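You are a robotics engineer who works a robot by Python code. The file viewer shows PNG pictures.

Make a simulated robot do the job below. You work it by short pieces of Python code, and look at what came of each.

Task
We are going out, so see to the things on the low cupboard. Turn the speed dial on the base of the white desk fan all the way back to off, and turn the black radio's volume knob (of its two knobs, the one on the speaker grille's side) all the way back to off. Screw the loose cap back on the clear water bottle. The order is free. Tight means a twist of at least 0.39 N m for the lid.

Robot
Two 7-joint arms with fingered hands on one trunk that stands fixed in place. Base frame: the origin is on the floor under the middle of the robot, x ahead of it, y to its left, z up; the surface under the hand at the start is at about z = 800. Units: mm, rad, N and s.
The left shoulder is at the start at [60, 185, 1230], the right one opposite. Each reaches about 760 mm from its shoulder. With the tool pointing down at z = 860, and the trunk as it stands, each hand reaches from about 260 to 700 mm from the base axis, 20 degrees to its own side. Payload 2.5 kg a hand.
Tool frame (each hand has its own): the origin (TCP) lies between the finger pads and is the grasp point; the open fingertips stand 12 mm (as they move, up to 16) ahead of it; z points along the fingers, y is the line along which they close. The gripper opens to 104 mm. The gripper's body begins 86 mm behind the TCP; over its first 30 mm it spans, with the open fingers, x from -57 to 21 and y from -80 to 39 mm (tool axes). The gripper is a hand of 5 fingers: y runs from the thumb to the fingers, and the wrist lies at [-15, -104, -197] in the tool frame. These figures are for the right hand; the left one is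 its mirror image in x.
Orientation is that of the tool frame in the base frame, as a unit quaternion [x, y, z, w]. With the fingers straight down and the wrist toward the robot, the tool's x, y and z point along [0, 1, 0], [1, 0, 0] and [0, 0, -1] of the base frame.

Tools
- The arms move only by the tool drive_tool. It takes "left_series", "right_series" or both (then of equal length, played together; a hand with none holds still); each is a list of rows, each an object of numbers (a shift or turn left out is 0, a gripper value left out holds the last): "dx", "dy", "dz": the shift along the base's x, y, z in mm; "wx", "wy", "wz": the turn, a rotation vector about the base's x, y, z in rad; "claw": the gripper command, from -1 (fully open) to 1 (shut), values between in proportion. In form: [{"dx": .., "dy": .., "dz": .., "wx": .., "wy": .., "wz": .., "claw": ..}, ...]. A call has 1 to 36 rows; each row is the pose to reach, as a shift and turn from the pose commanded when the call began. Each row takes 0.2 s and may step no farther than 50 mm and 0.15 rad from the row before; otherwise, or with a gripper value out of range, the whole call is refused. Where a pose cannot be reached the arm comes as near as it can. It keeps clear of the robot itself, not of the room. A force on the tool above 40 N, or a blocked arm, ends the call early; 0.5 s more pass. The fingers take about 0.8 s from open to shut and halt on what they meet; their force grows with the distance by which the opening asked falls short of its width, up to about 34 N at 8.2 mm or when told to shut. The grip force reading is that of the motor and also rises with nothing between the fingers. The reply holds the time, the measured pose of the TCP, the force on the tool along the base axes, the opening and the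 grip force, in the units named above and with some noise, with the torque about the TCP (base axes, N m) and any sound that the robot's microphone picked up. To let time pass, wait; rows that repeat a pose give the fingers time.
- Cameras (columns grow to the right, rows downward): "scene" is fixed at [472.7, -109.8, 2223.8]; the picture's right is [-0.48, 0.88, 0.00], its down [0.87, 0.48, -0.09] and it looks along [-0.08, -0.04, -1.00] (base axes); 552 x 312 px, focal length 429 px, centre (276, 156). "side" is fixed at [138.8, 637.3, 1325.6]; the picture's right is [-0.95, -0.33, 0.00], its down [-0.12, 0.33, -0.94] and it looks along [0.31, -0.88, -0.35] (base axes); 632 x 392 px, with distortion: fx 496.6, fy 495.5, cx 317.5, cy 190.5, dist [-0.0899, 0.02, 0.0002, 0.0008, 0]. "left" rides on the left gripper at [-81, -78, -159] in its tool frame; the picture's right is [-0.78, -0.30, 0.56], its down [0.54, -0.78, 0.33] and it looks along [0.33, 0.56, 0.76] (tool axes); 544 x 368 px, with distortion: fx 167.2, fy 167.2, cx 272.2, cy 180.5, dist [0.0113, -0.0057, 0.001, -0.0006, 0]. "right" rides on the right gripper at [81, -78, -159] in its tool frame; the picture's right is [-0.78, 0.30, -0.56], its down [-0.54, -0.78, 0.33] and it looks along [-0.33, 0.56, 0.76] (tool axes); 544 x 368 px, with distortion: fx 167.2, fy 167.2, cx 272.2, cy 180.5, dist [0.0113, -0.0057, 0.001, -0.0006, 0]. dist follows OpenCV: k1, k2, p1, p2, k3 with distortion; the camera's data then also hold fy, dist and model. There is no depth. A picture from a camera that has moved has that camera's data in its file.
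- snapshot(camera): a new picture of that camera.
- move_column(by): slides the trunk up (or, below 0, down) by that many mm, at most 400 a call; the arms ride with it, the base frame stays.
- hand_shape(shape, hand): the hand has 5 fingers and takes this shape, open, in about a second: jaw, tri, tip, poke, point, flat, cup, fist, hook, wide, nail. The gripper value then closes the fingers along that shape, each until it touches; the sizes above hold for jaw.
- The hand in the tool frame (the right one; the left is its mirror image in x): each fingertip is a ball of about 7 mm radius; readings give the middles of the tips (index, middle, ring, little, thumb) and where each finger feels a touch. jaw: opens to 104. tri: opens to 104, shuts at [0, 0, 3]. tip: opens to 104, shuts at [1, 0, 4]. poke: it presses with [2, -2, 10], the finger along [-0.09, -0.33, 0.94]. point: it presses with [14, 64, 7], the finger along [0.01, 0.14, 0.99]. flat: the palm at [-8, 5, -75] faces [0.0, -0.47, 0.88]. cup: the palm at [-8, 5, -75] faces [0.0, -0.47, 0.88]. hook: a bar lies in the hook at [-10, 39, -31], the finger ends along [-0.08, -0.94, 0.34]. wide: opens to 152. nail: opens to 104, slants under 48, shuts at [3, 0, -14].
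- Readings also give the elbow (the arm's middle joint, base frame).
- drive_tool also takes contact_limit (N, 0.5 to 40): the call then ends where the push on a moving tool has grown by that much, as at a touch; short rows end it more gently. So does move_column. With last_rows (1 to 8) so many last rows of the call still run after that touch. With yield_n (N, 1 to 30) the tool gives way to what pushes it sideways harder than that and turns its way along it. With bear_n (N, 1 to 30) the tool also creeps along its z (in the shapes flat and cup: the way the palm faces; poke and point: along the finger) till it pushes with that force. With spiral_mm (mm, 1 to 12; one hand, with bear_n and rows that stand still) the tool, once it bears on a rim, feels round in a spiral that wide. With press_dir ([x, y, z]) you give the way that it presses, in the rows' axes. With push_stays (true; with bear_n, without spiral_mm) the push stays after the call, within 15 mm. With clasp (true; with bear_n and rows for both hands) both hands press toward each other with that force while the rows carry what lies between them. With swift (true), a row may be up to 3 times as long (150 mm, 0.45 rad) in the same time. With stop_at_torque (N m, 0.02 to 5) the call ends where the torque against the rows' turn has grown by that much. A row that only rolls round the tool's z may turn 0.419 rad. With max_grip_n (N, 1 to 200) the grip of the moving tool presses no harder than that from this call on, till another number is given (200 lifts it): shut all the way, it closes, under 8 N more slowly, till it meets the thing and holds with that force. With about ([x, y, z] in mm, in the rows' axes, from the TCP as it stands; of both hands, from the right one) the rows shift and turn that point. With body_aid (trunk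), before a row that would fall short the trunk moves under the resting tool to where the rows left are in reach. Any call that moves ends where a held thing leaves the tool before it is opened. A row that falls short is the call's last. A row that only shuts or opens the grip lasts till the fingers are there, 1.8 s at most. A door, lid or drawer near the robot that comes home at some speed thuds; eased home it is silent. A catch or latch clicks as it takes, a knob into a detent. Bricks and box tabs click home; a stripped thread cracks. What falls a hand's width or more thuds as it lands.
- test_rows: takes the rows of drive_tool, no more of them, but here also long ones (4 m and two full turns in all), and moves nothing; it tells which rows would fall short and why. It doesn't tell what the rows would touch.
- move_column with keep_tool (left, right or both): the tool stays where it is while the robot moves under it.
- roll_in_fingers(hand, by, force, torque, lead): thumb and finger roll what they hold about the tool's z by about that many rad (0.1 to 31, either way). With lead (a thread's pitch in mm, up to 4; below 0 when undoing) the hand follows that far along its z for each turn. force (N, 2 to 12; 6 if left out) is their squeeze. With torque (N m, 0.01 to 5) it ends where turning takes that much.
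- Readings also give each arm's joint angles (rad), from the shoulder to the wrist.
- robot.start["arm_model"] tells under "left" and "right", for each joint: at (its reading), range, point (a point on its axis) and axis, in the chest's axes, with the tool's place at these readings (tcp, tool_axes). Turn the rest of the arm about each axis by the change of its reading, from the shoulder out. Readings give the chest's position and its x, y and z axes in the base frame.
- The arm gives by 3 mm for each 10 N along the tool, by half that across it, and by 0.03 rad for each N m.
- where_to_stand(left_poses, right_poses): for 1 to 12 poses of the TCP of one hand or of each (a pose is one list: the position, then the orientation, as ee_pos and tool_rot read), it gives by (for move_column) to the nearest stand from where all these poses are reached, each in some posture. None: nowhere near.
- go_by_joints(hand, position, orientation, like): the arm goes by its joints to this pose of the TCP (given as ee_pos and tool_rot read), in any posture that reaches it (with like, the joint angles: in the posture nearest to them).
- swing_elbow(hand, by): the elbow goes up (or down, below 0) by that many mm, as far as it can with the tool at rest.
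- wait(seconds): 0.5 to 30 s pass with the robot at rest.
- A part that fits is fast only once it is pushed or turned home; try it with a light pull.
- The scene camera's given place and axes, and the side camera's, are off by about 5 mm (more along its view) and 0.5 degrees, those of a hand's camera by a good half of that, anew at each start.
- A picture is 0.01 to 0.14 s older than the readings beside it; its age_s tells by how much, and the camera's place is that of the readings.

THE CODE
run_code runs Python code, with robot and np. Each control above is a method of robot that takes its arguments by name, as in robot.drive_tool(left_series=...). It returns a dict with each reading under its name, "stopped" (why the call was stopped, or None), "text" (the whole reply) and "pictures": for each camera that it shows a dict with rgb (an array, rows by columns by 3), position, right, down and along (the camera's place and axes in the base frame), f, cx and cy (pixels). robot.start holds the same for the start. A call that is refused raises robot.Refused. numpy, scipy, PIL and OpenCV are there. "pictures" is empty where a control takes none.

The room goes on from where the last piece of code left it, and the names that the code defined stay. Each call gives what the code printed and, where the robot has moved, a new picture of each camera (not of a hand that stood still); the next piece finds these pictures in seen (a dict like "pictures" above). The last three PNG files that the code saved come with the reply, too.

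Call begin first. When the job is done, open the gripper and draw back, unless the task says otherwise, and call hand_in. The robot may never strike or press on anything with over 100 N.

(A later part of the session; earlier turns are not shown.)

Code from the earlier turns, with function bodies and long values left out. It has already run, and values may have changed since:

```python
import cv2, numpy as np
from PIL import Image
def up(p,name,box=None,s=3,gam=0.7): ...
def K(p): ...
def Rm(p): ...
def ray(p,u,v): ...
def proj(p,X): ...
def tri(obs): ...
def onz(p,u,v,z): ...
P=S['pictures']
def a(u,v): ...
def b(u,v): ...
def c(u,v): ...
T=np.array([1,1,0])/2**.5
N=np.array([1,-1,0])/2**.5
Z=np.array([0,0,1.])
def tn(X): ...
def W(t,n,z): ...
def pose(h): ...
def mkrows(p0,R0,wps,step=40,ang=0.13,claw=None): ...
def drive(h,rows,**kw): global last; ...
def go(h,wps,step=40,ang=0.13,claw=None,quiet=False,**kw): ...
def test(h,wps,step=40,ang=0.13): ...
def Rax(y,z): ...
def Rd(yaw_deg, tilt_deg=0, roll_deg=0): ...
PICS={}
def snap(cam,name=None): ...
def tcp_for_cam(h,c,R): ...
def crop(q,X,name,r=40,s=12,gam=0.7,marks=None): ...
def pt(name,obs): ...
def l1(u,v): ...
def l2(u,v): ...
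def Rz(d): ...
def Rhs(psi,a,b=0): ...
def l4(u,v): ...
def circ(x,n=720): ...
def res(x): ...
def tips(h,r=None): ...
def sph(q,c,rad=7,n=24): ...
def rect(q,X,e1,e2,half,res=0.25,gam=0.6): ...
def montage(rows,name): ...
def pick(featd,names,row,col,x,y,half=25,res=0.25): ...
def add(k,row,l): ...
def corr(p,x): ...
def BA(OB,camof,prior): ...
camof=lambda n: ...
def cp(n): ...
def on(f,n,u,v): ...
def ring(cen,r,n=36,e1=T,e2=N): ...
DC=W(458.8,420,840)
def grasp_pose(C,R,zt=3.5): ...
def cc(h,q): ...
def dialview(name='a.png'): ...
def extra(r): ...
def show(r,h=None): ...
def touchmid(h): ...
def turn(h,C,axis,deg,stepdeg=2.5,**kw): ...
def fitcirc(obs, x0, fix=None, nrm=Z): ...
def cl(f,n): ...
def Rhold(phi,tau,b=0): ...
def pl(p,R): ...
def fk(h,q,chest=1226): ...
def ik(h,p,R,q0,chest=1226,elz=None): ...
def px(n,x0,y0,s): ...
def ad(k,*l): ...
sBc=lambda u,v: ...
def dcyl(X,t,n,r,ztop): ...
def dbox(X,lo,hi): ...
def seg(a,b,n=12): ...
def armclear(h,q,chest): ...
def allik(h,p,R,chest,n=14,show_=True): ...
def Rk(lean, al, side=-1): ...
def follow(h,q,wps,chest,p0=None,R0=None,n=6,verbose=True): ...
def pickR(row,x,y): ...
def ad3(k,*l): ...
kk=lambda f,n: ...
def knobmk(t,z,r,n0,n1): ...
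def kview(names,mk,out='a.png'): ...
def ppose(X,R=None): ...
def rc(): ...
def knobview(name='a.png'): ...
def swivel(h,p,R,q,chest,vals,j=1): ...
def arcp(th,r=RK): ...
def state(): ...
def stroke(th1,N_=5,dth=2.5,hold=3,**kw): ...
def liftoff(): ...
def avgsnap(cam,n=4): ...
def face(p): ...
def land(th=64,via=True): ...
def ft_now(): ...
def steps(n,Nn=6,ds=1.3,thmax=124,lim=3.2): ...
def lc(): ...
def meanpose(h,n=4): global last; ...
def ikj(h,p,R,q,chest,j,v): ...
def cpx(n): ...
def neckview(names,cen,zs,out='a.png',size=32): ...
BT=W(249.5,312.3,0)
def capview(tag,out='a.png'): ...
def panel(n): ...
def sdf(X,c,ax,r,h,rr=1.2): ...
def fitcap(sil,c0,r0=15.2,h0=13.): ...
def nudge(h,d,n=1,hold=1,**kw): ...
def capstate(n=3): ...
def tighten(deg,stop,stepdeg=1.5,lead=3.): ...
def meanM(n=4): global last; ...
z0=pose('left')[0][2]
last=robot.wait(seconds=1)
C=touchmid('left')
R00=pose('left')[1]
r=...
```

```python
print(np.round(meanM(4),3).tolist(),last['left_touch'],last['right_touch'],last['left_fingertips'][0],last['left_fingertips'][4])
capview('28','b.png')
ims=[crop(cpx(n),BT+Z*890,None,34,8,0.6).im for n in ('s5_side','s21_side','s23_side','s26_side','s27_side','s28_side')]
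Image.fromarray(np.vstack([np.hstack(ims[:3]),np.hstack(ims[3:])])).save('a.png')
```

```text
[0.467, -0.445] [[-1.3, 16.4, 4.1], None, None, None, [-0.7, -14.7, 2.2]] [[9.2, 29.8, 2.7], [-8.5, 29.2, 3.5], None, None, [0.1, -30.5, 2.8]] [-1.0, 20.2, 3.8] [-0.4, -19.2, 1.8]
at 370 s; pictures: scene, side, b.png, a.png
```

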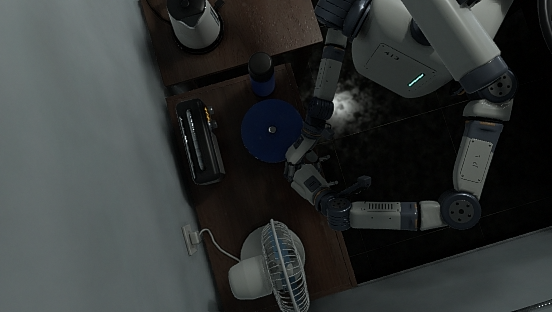

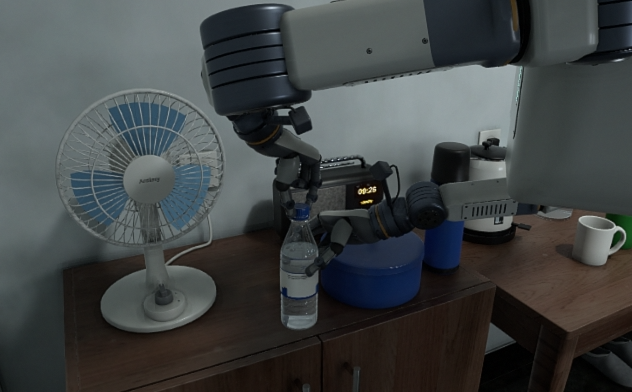

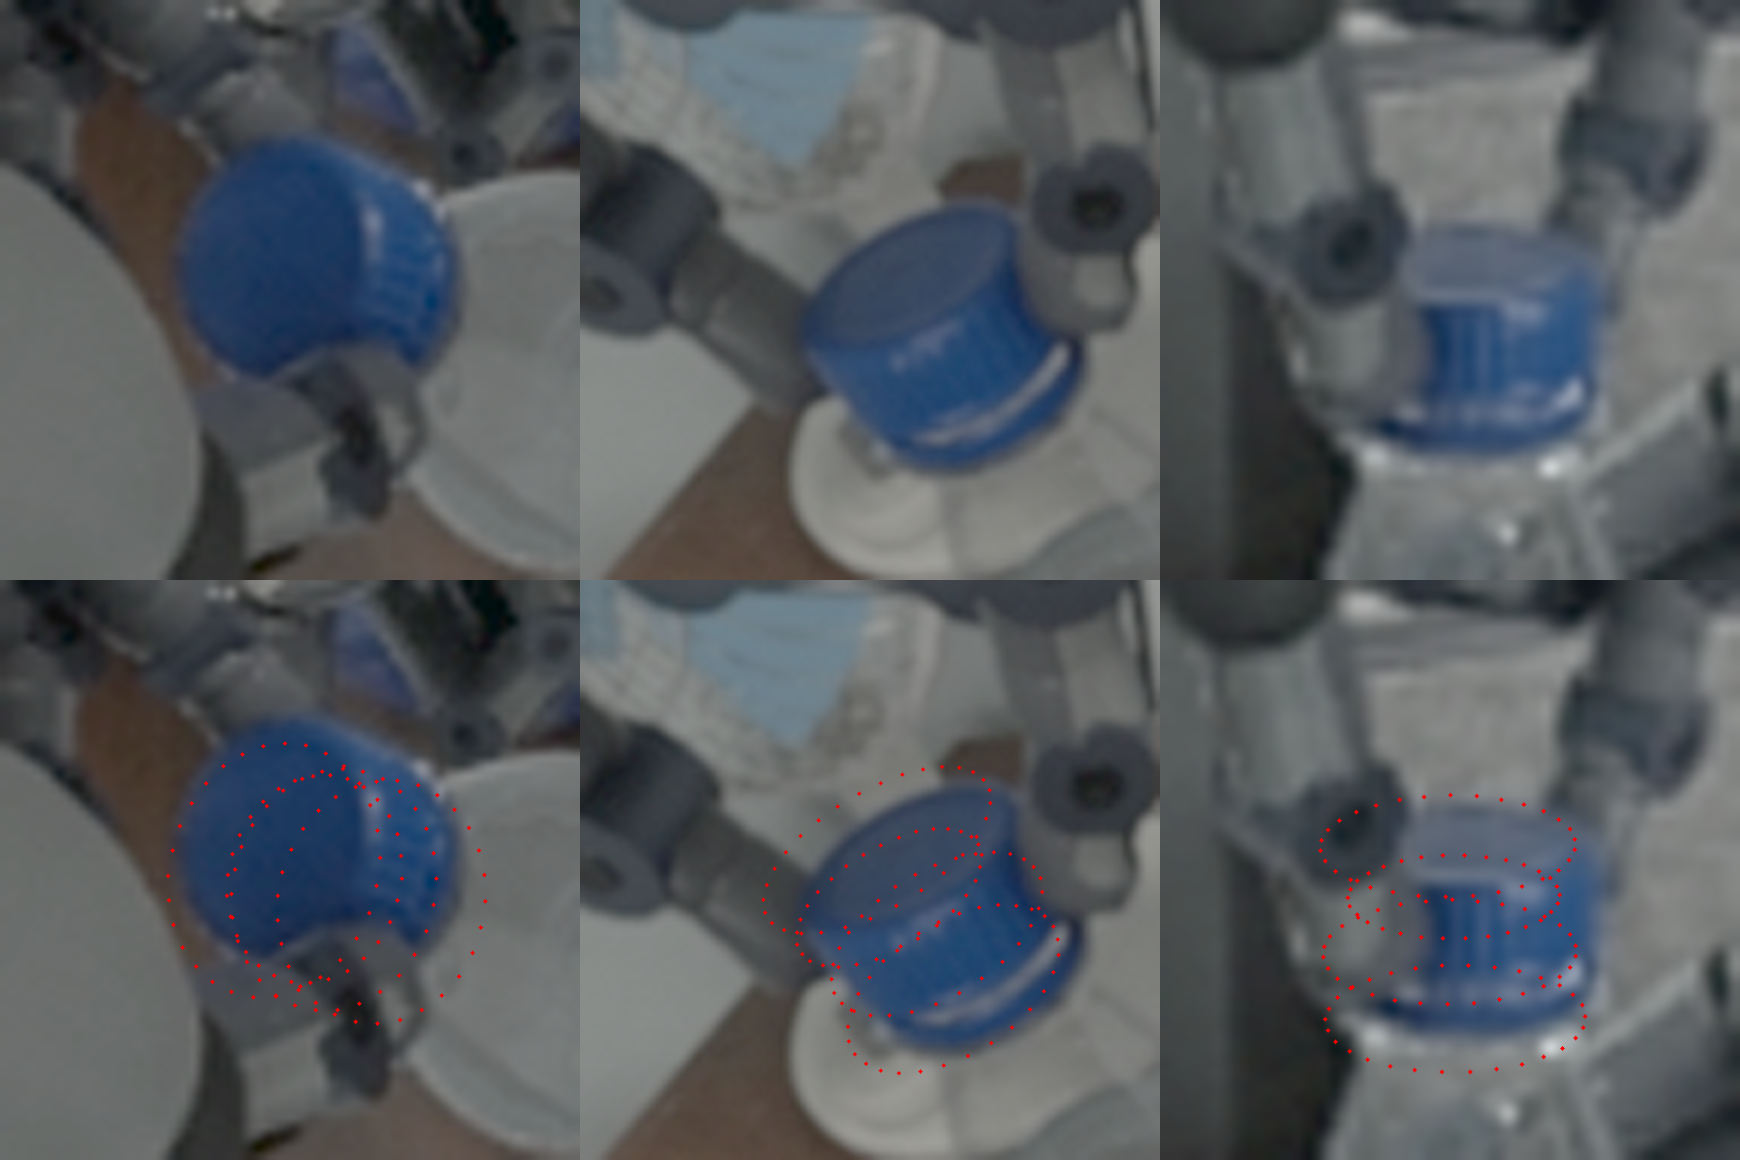

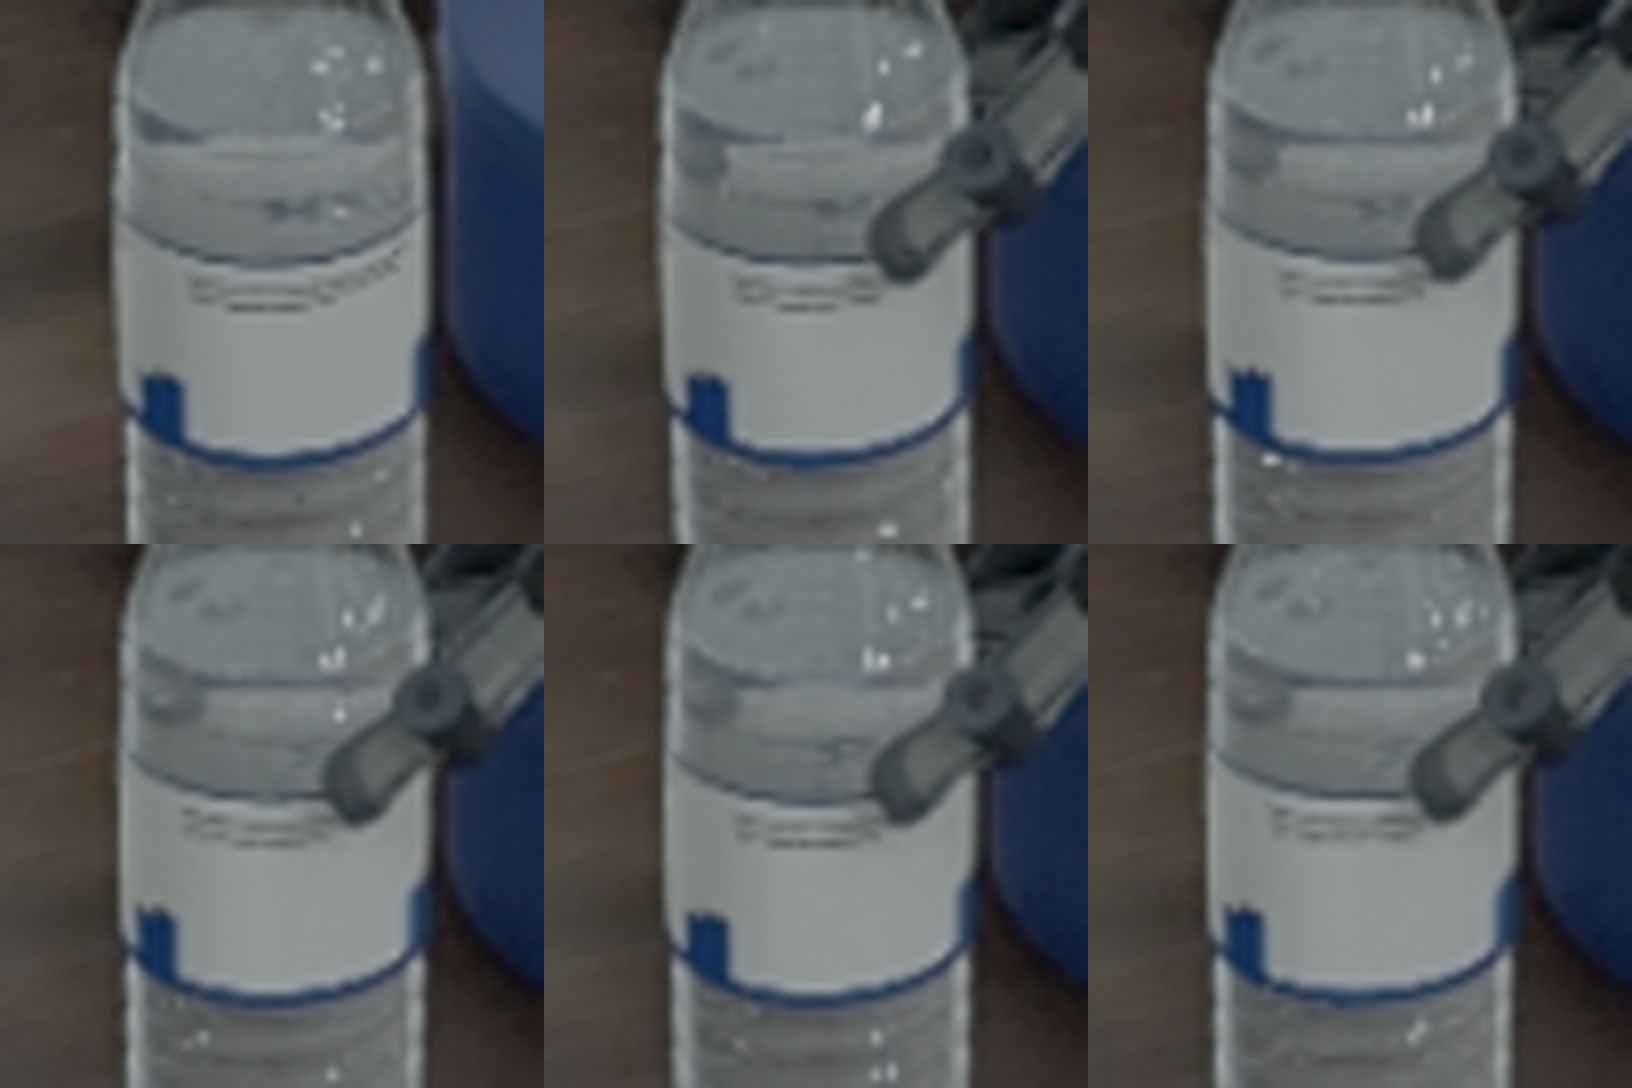

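```python
LOG=[]
def rec(tag):
    M=meanM(2);p,R=pose('left')
    yaw=np.degrees(np.arctan2(*R.apply([0,1,0])[[1,0]]))
    LOG.append(dict(tag=tag,yaw=yaw,M=M,l=avgsnap('left',5),r=avgsnap('right',5),p=p,t=last['time_s']))
    print(tag,'yaw %.1f'%yaw,np.round(M,3).tolist(),last['left_force'],last['left_grasp_force'],last['left_grip_width'])
    return M
rec('start')
for i in range(14):
    p,R=pose('left')
    r=drive('left',[dict(wz=float(np.radians(a_))) for a_ in (1,2,2)],about=[float(x) for x in C-p]);
    if 'heard' in r['text']: extra(r)
    M=rec('un%d'%i)
    if M[0]<0.06: break
```

```text
start yaw -112.3 [0.45, -0.455] [-1.0, 0.5, -1.8] 30.1 23.2
un0 yaw -110.3 [0.4, -0.4] [0.0, 0.1, -0.6] 29.7 23.2
un1 yaw -108.5 [0.375, -0.365] [-0.8, 0.3, 0.0] 29.8 23.3
un2 yaw -106.8 [0.285, -0.315] [-0.5, 0.1, -0.9] 30.2 23.8
un3 yaw -104.9 [0.24, -0.22] [-1.0, -0.1, -1.4] 30.0 23.8
un4 yaw -102.9 [0.17, -0.16] [0.4, 0.7, -1.6] 29.8 23.6
un5 yaw -100.9 [0.055, -0.07] [-0.3, 0.2, -0.1] 29.9 23.2
at 382 s; pictures: scene, left, side
```

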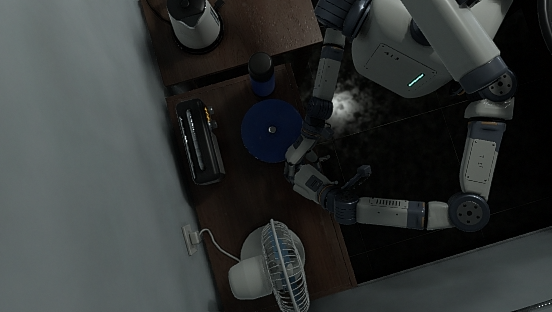

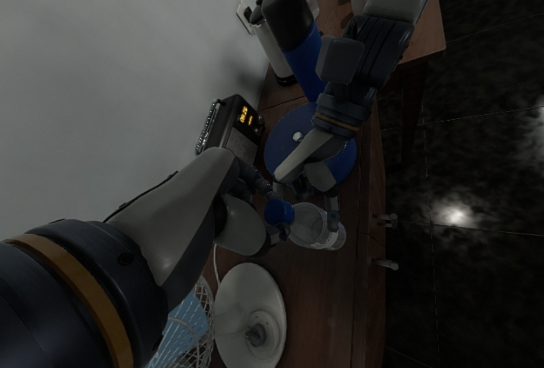

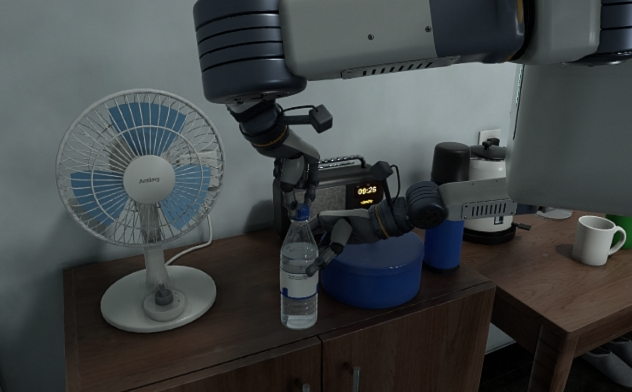

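```python
def blue(im):
    f=im.astype(float)+3;return np.clip((f[...,2]-f[...,0])/(f[...,2]+f[...,0]),0,1).astype(np.float32)
def ribs(entries,cam,a0,a1,name=None):
    # aligned crops and unwrapped rib band
    q0=cc(cam,entries[0][cam[0]]);cen=np.r_[C[:2],1008.5];S_=8
    u=np.round(proj(q0,cen)[0]).astype(int);rr=34 if cam=='right' else 24
    def cr(e): return cv2.resize(e[cam[0]]['rgb'][u[1]-rr:u[1]+rr,u[0]-rr:u[0]+rr].astype(np.float32),None,fx=S_,fy=S_,interpolation=cv2.INTER_CUBIC)
    ref=cr(entries[0]);out=[];al=[]
    v=q0['position']-cen;base=np.arctan2(v[1],v[0])
    ang=base+np.radians(np.arange(a0,a1,0.25));zs=np.linspace(3,-3.5,26)
    Pw=np.array([[cen+[15.4*np.cos(a_),15.4*np.sin(a_),z_] for a_ in ang] for z_ in zs]).reshape(-1,3)
    uv=((proj(q0,Pw)-(u-rr)+.5)*S_-.5).astype(np.float32).reshape(len(zs),len(ang),2)
    for e in entries:
        im=cr(e);Wm=np.eye(2,3,dtype=np.float32)
        sh,_=cv2.phaseCorrelate(np.clip(blue(ref),.15,.4)-.15,np.clip(blue(im),.15,.4)-.15)
        _,Wm=cv2.findTransformECC(np.clip(blue(ref),.15,.4),np.clip(blue(im),.15,.4),Wm,cv2.MOTION_TRANSLATION,(3,200,1e-6),None,15)
        im=cv2.warpAffine(im,Wm,im.shape[1::-1],flags=cv2.INTER_LINEAR+cv2.WARP_INVERSE_MAP);al.append(im)
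        b_=cv2.remap(im,uv[...,0],uv[...,1],cv2.INTER_LINEAR).sum(2).mean(0)
        from scipy.ndimage import gaussian_filter1d as gf
        out.append(gf(b_,2)/gf(b_,20)-1)
    return np.array(out),al
def showribs(entries):
    ims=[]
    for cam in('right','left'):
        o,al=ribs(entries,cam,-45,45)
        im=np.repeat(np.clip(128+o/np.std(o)*50,0,255),40,0).astype(np.uint8);ims.append(cv2.resize(im,None,fx=2,fy=1))
        x=np.arange(o.shape[1])*.25;w=np.hanning(len(x));per=np.arange(6,16,.05)
        A=np.array([np.abs((o*w)@np.exp(-2j*np.pi*x/P_)).mean() for P_ in per]);P_=per[A.argmax()]
        ph=np.unwrap(np.angle((o*w)@np.exp(-2j*np.pi*x/P_)));print(cam,'period',round(P_,2),'shift deg (ccw+)',-(ph-ph[0])*P_/2/np.pi)
    print('yaw',np.array([e['yaw']-entries[0]['yaw'] for e in entries]));print('M',[round(e['M'][0],2) for e in entries])
    Image.fromarray(np.hstack([ims[0],np.full((ims[0].shape[0],20),255,np.uint8),ims[1]])).save('a.png')
showribs(LOG)
```

```text
right period 12.3 shift deg (ccw+) [-0.  -0.1 -0.3 -0.   1.2  1.   0.8]
left period 12.85 shift deg (ccw+) [-0.  -2.7 -4.  -4.5 -4.8 -6.2 -7.7]
yaw [ 0.   2.   3.7  5.5  7.3  9.4 11.4]
M [np.float64(0.45), np.float64(0.4), np.float64(0.38), np.float64(0.29), np.float64(0.24), np.float64(0.17), np.float64(0.06)]
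at 382 s; pictures: a.png
```

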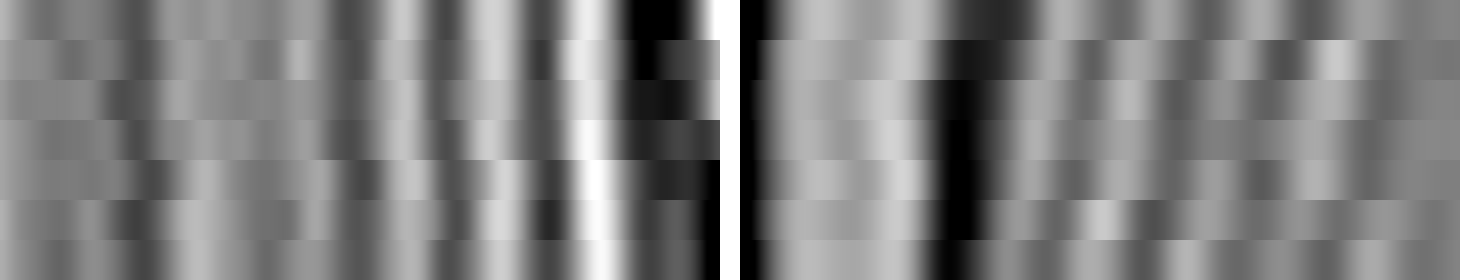

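```python
n0=len(LOG)-1
for i in range(12):
    p,R=pose('left')
    r=drive('left',[dict(wz=float(-np.radians(a_))) for a_ in (1,2,2)],about=[float(x) for x in C-p]);
    if 'heard' in r['text']: extra(r);break
    M=rec('re%d'%i)
    if (M[0]-M[1])/2>0.51: break
showribs(LOG[n0:])
```

```text
re0 yaw -103.0 [0.055, -0.035] [0.0, -0.1, -1.3] 29.9 23.1
re1 yaw -104.9 [0.1, -0.1] [1.2, -0.5, -1.0] 29.7 23.1
re2 yaw -106.9 [0.135, -0.105] [0.6, 0.2, -2.8] 30.1 23.2
re3 yaw -108.5 [0.15, -0.185] [0.0, 1.1, -1.4] 29.9 23.1
re4 yaw -110.7 [0.21, -0.235] [-0.4, -0.3, -1.1] 29.6 23.4
re5 yaw -112.4 [0.295, -0.28] [-0.4, 0.1, -1.8] 29.7 23.4
re6 yaw -114.6 [0.355, -0.405] [0.0, -0.5, 0.1] 30.0 23.4
re7 yaw -116.4 [0.445, -0.435] [-1.3, -1.0, -0.6] 30.2 23.3
re8 yaw -118.0 [0.525, -0.52] [-0.1, -0.5, -1.6] 29.9 23.0
right period 11.3 shift deg (ccw+) [-0.  -0.1 -0.1 -0.3 -0.1 -0.5 -0.3 -0.8 -1.1 -1.5]
left period 11.9 shift deg (ccw+) [-0.   2.1  2.9  4.5  5.9  7.3  8.6 10.4 11.5 12.5]
yaw [  0.   -2.1  -4.   -6.   -7.6  -9.8 -11.5 -13.7 -15.4 -17.1]
M [np.float64(0.06), np.float64(0.06), np.float64(0.1), np.float64(0.14), np.float64(0.15), np.float64(0.21), np.float64(0.3), np.float64(0.36), np.float64(0.44), np.float64(0.52)]
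at 398 s; pictures: scene, left, side, a.png
```

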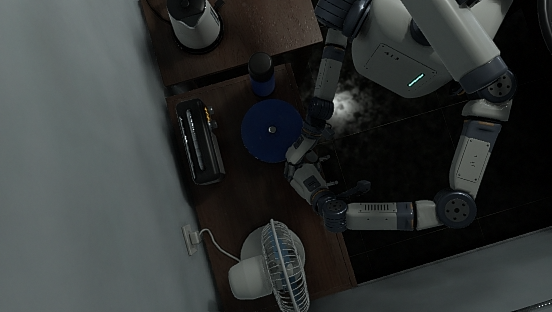

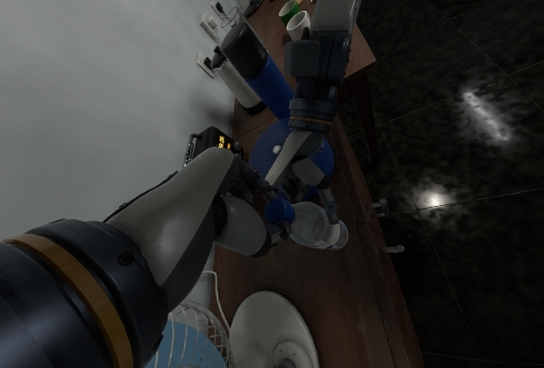

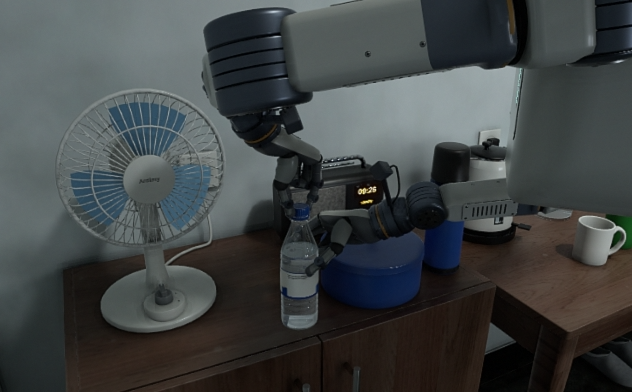

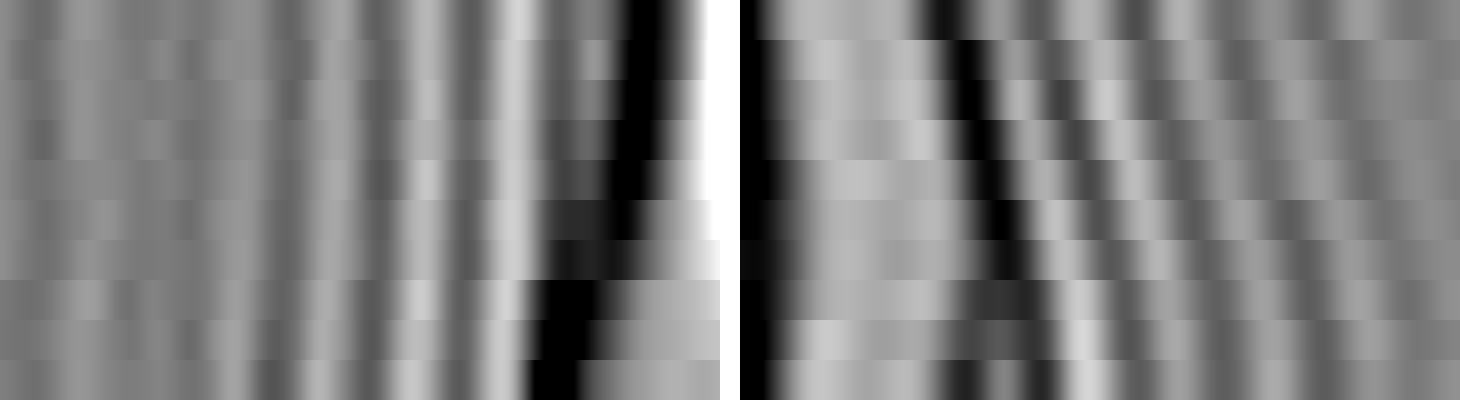

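```python
p,R=pose('left')
r=drive('left',[dict(wz=float(np.radians(a_))) for a_ in (2,4,6,8,9,9)],about=[float(x) for x in C-p]);print(np.round(meanM(2),2))
r=drive('left',[dict(claw=-0.1)]*3);show(r)
p,R=pose('left')
go('left',[(p+Z*45,R)],step=8,contact_limit=4)
go('left',[(W(330,270,1110),Rd(-60))],step=25)
r=drive('right',[dict(claw=1.0)]*3,max_grip_n=6);last=robot.wait(seconds=1);show(last,'right')
r=drive('right',[dict(claw=-0.5)]*2);r=drive('right',[dict(claw=-1.0)]*2);show(r,'right')
last=robot.wait(seconds=2)
PICS['r30']=avgsnap('right',5);PICS['s30_side']=avgsnap('side',5);PICS['s30_scene']=avgsnap('scene',5);PICS['l30']=avgsnap('left',5)
neckview(['r30','s30_side','l30'],BT,[(1015,15.4),(996,15.7)])
```

```text
[ 0.4 -0.4]
t 402.4 stopped: None
  left tnz [ 247.6  313.  1014.5] F [0.1, -0.1, -0.4] M [0.0, -0.02, -0.01] w 57.2 gf 0.0 elbow [ 406.5   36.3 1281.6] J [1.4, 0.36, -1.754, 1.428, 2.033, -0.918, -1.094]
  right tnz [246.9 312.8 918.9] F [-0.5, 1.4, 0.8] M [0.12, 0.15, -0.03] w 46.9 gf 26.0 elbow [-159.   105.9 1073.1] J [-0.431, 0.033, -0.29, 1.852, -0.456, -0.361, 1.578]
  >> ['right_touch: [[8.5, 30.1, 3.7], [-8.1, 28.8, 4.3], -, -, [-2.8, -30.8, 3.3]]', "left joints allow a turn about the tool's z of: [2.094, -0.524]"]
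t 404.7 stopped: None
  left tnz [ 248.1  313.  1059.2] F [-0.2, -0.6, 0.0] M [0.04, 0.01, 0.01] w 57.2 gf 0.0 elbow [ 415.4   32.5 1303.3] J [1.478, 0.387, -1.705, 1.489, 2.049, -0.983, -1.021]
  >> ['right_touch: [[8.5, 30.9, 4.2], [-9.5, 29.3, 3.8], -, -, [-1.2, -30.2, 2.9]]', "left joints allow a turn about the tool's z of: [2.094, -0.524]"]
t 406.6 stopped: None
  left tnz [ 329.4  271.  1110.4] F [-0.6, 0.1, 0.0] M [-0.01, -0.02, -0.03] w 57.2 gf 0.1 elbow [ 439.8  -70.9 1376.8] J [1.859, 0.764, -1.995, 1.958, 1.593, -0.646, 0.145]
  >> ['right_touch: [[8.8, 29.8, 3.8], [-9.1, 29.2, 4.0], -, -, [0.5, -29.9, 3.1]]', "left joints allow a turn about the tool's z of: [2.967, -2.793]"]
t 408.6 stopped: None
  right tnz [246.4 313.4 917.7] F [-0.3, 0.3, -1.0] M [-0.03, 0.0, -0.01] w 54.0 gf 6.4 elbow [-157.4  105.6 1074.7] J [-0.435, 0.035, -0.29, 1.862, -0.459, -0.365, 1.574]
  >> ['right_touch: [[8.8, 30.9, 4.4], [-9.2, 30.6, 3.9], -, -, [-0.3, -31.0, 2.7]]']
t 415.4 stopped: None
  right tnz [246.4 313.5 918. ] F [0.5, 0.1, 0.4] M [0.02, -0.01, 0.0] w 98.3 gf 0.0 elbow [-157.4  105.6 1074.7] J [-0.435, 0.035, -0.291, 1.864, -0.457, -0.365, 1.576]
  >> ["right joints allow a turn about the tool's z of: [0.175, -5.236]"]
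at 417 s; pictures: scene, right, left, side, a.png
```

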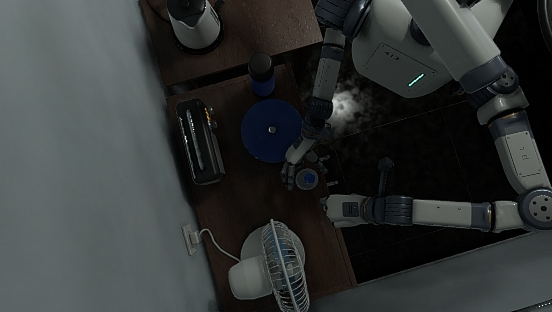

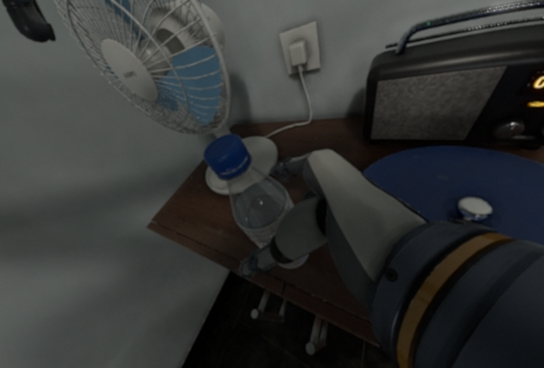

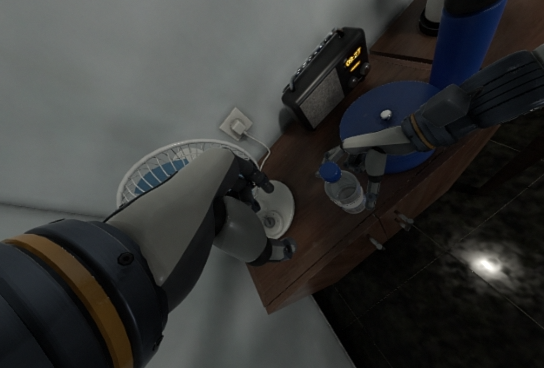

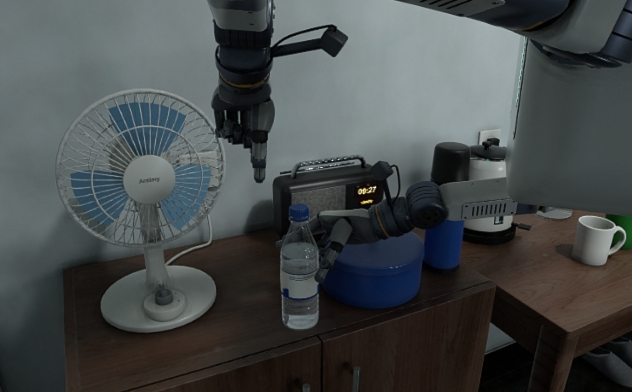

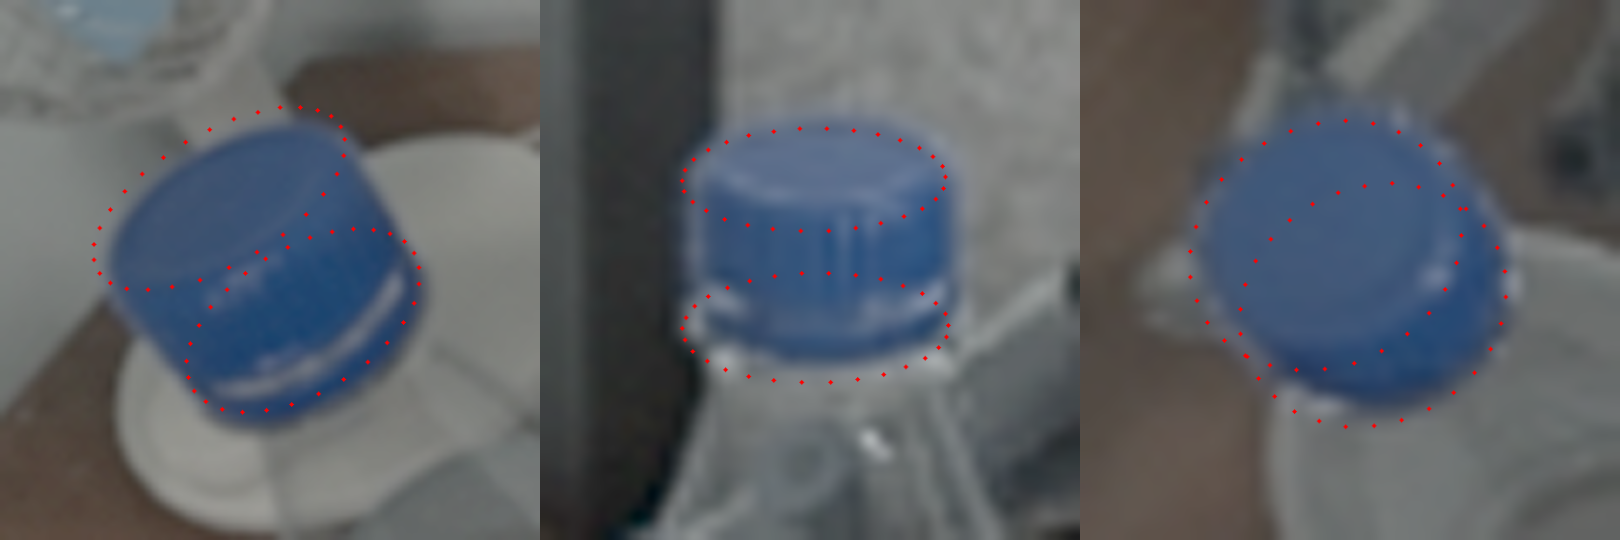

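```python
p,R=pose('right')
go('right',[(p-R.apply([0,0,68]),R)],step=10,contact_limit=3);rc()
PICS['r31']=avgsnap('right',6)
go('left',[(W(430,230,1080),Rd(-30))],step=25,claw=-1)
PICS['l31']=avgsnap('left',6)
last=robot.move_column(by=170);show(last);rc();lc()
sa=avgsnap('side',4);last=robot.wait(seconds=4);sb=avgsnap('side',4);sc2=avgsnap('scene',4)
g=lambda im:(255*(im/255.)**0.65).astype(np.uint8)
Image.fromarray(cv2.resize(np.vstack([g(sa['rgb'][70:350,40:520]),g(sb['rgb'][70:350,40:520])]),None,fx=2.4,fy=2.4,interpolation=cv2.INTER_CUBIC)).save('a.png')
Image.fromarray(cv2.resize(np.hstack([g(PICS['s5_scene']['rgb'][0:312,150:370]),g(sc2['rgb'][0:312,150:370]),g(P['scene']['rgb'][0:312,150:370])]),None,fx=2.6,fy=2.6,interpolation=cv2.INTER_CUBIC)).save('b.png')
Image.fromarray(np.hstack([rect(cpx('r31'),W(-28,540,885),-T,-Z,54,0.15,0.55),rect(cpx('l31'),DC+20*Z,-T,-N,54,0.15,0.55)])).save('c.png')
```

```text
t 420.6 stopped: None
  right tnz [192.2 317.8 958.6] F [-0.1, 0.3, -0.2] M [0.07, -0.02, 0.0] w 98.3 gf 0.1 elbow [-218.6  115.5 1096.4] J [-0.599, 0.211, -0.244, 2.131, -0.335, -0.435, 1.58]
  >> ["right joints allow a turn about the tool's z of: [0.524, -5.061]"]
  clear {'pot': ('wrist', 77)} chest 1326.1
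t 422.0 stopped: None
  left tnz [ 431.1  228.4 1079.5] F [0.0, 0.5, 0.3] M [-0.01, 0.03, 0.0] w 90.9 gf 0.1 elbow [ 440.  -121.1 1359.6] J [1.827, 0.963, -2.086, 1.957, 1.189, -0.677, 0.682]
  >> ["left joints allow a turn about the tool's z of: [0.175, -2.618]"]
t 425.1 stopped: None
  left tnz [ 430.7  228.6 1249.3] F [-0.5, 0.1, -0.6] M [0.0, 0.01, 0.0] w 90.9 gf 0.0 elbow [ 438.1 -119.6 1532. ] J [1.861, 0.956, -2.114, 1.958, 1.206, -0.67, 0.682]
  right tnz [ 191.5  318.9 1126.6] F [0.4, 0.1, 0.6] M [-0.04, -0.02, 0.03] w 98.3 gf 0.0 elbow [-216.8  118.5 1265. ] J [-0.593, 0.216, -0.248, 2.133, -0.342, -0.442, 1.59]
  clear {} chest 1493.8
  clear {} chest 1493.8
at 430 s; pictures: scene, right, left, side, a.png, b.png, c.png
```

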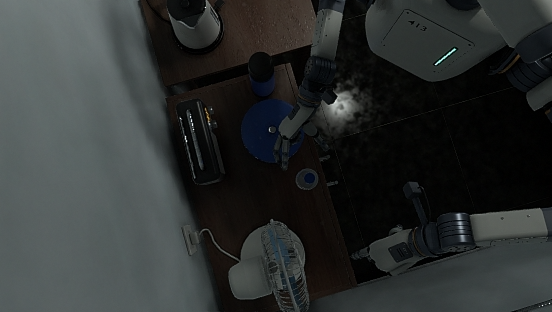

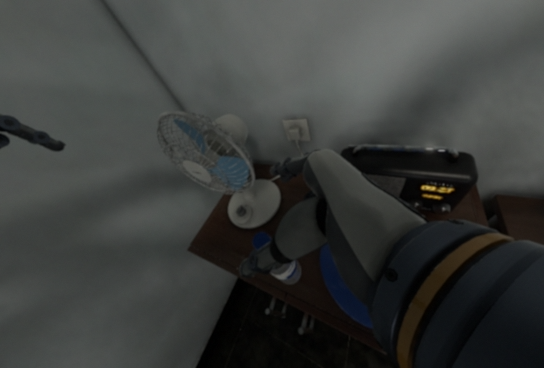

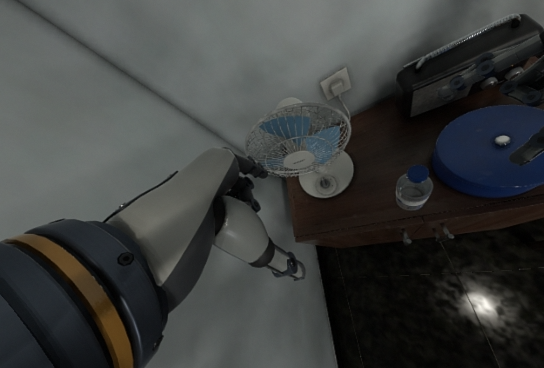

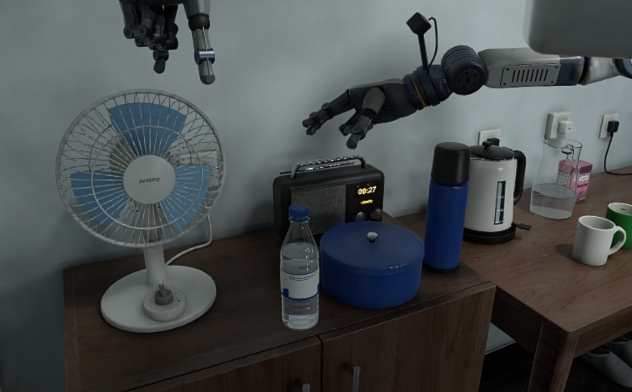

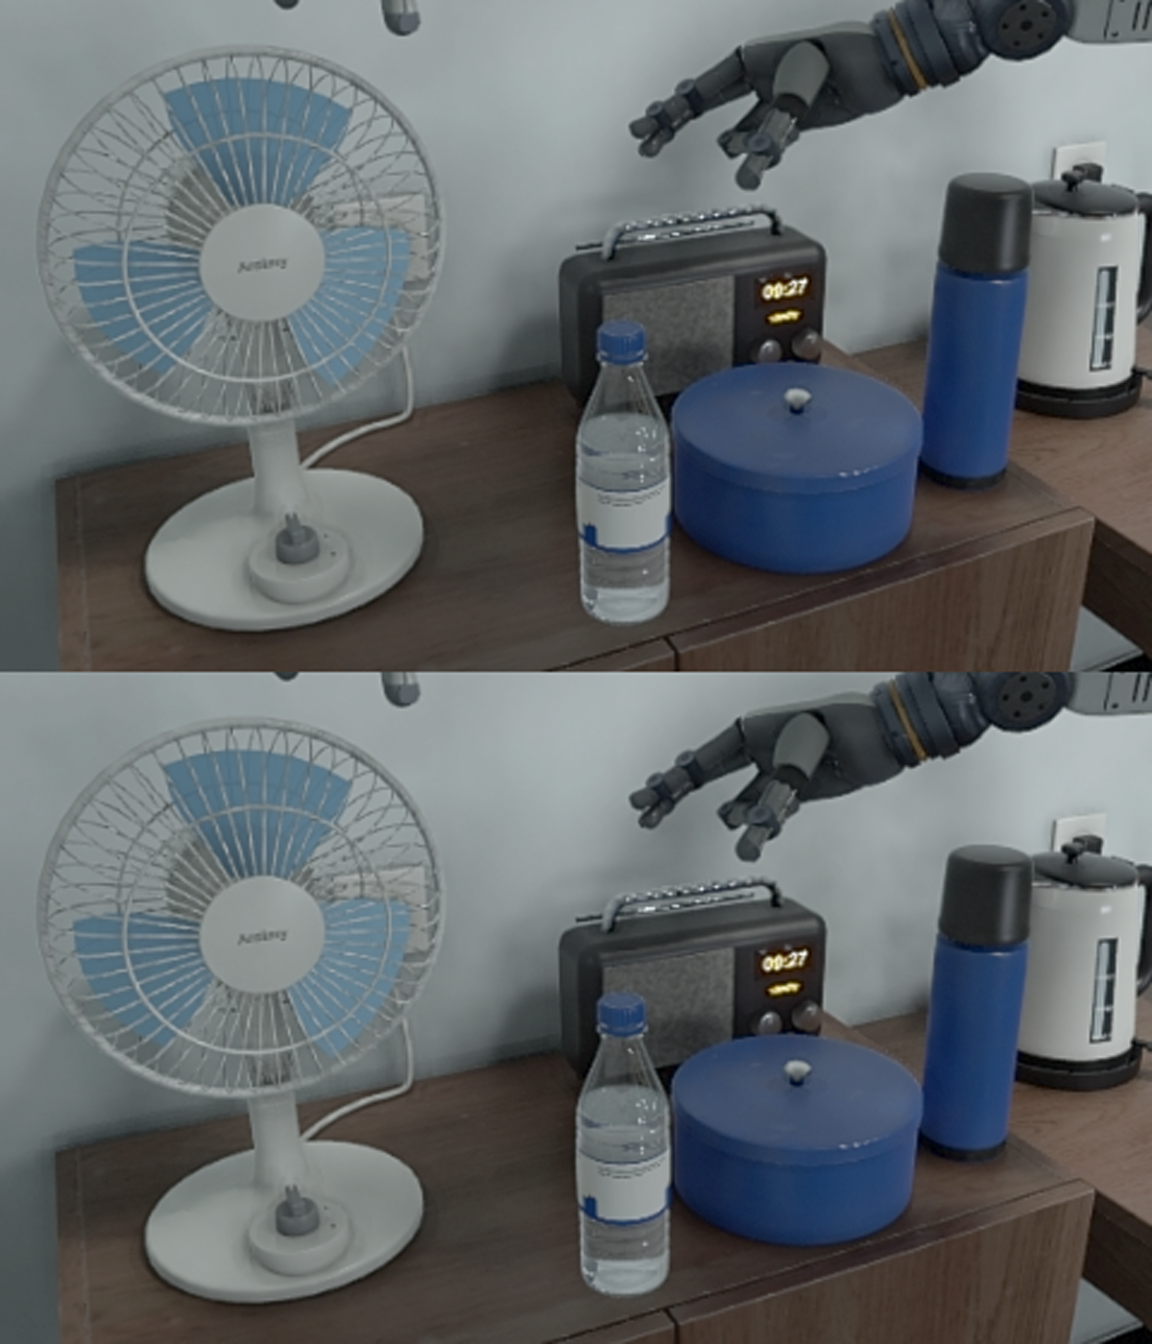

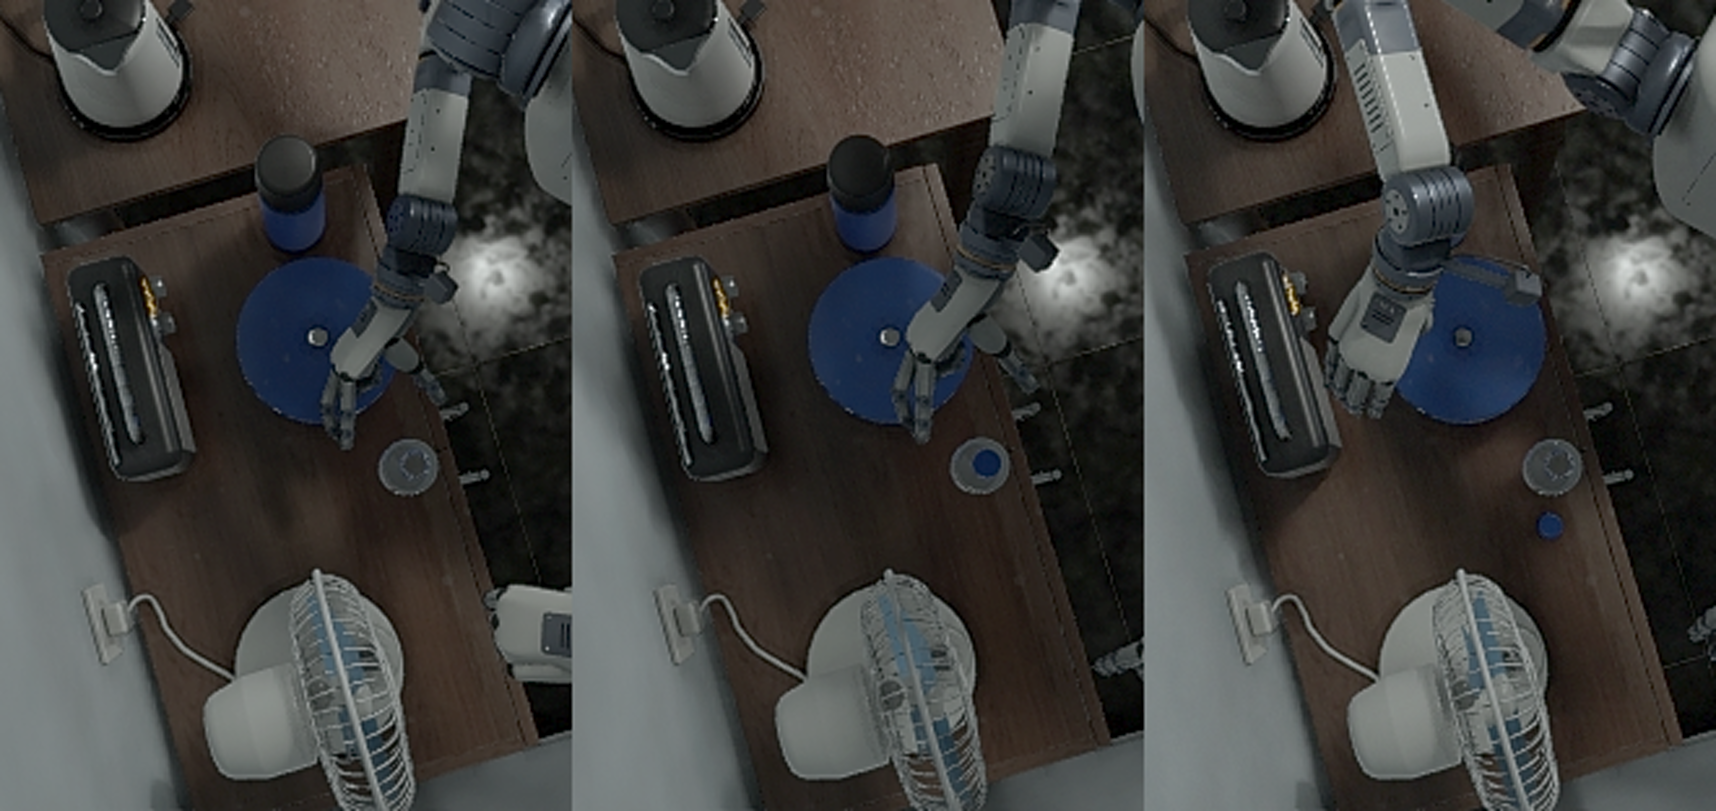

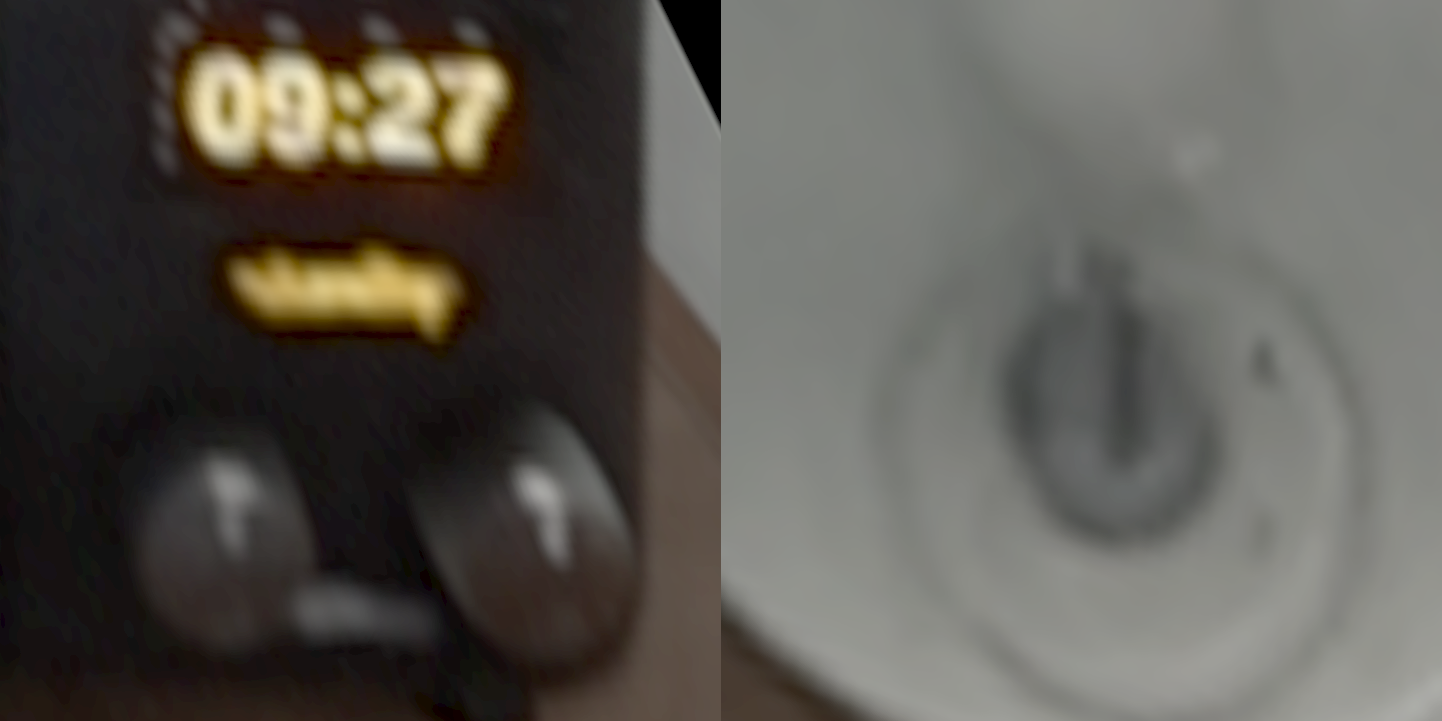

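Request:
hand_in()

```text
Handed in.
```

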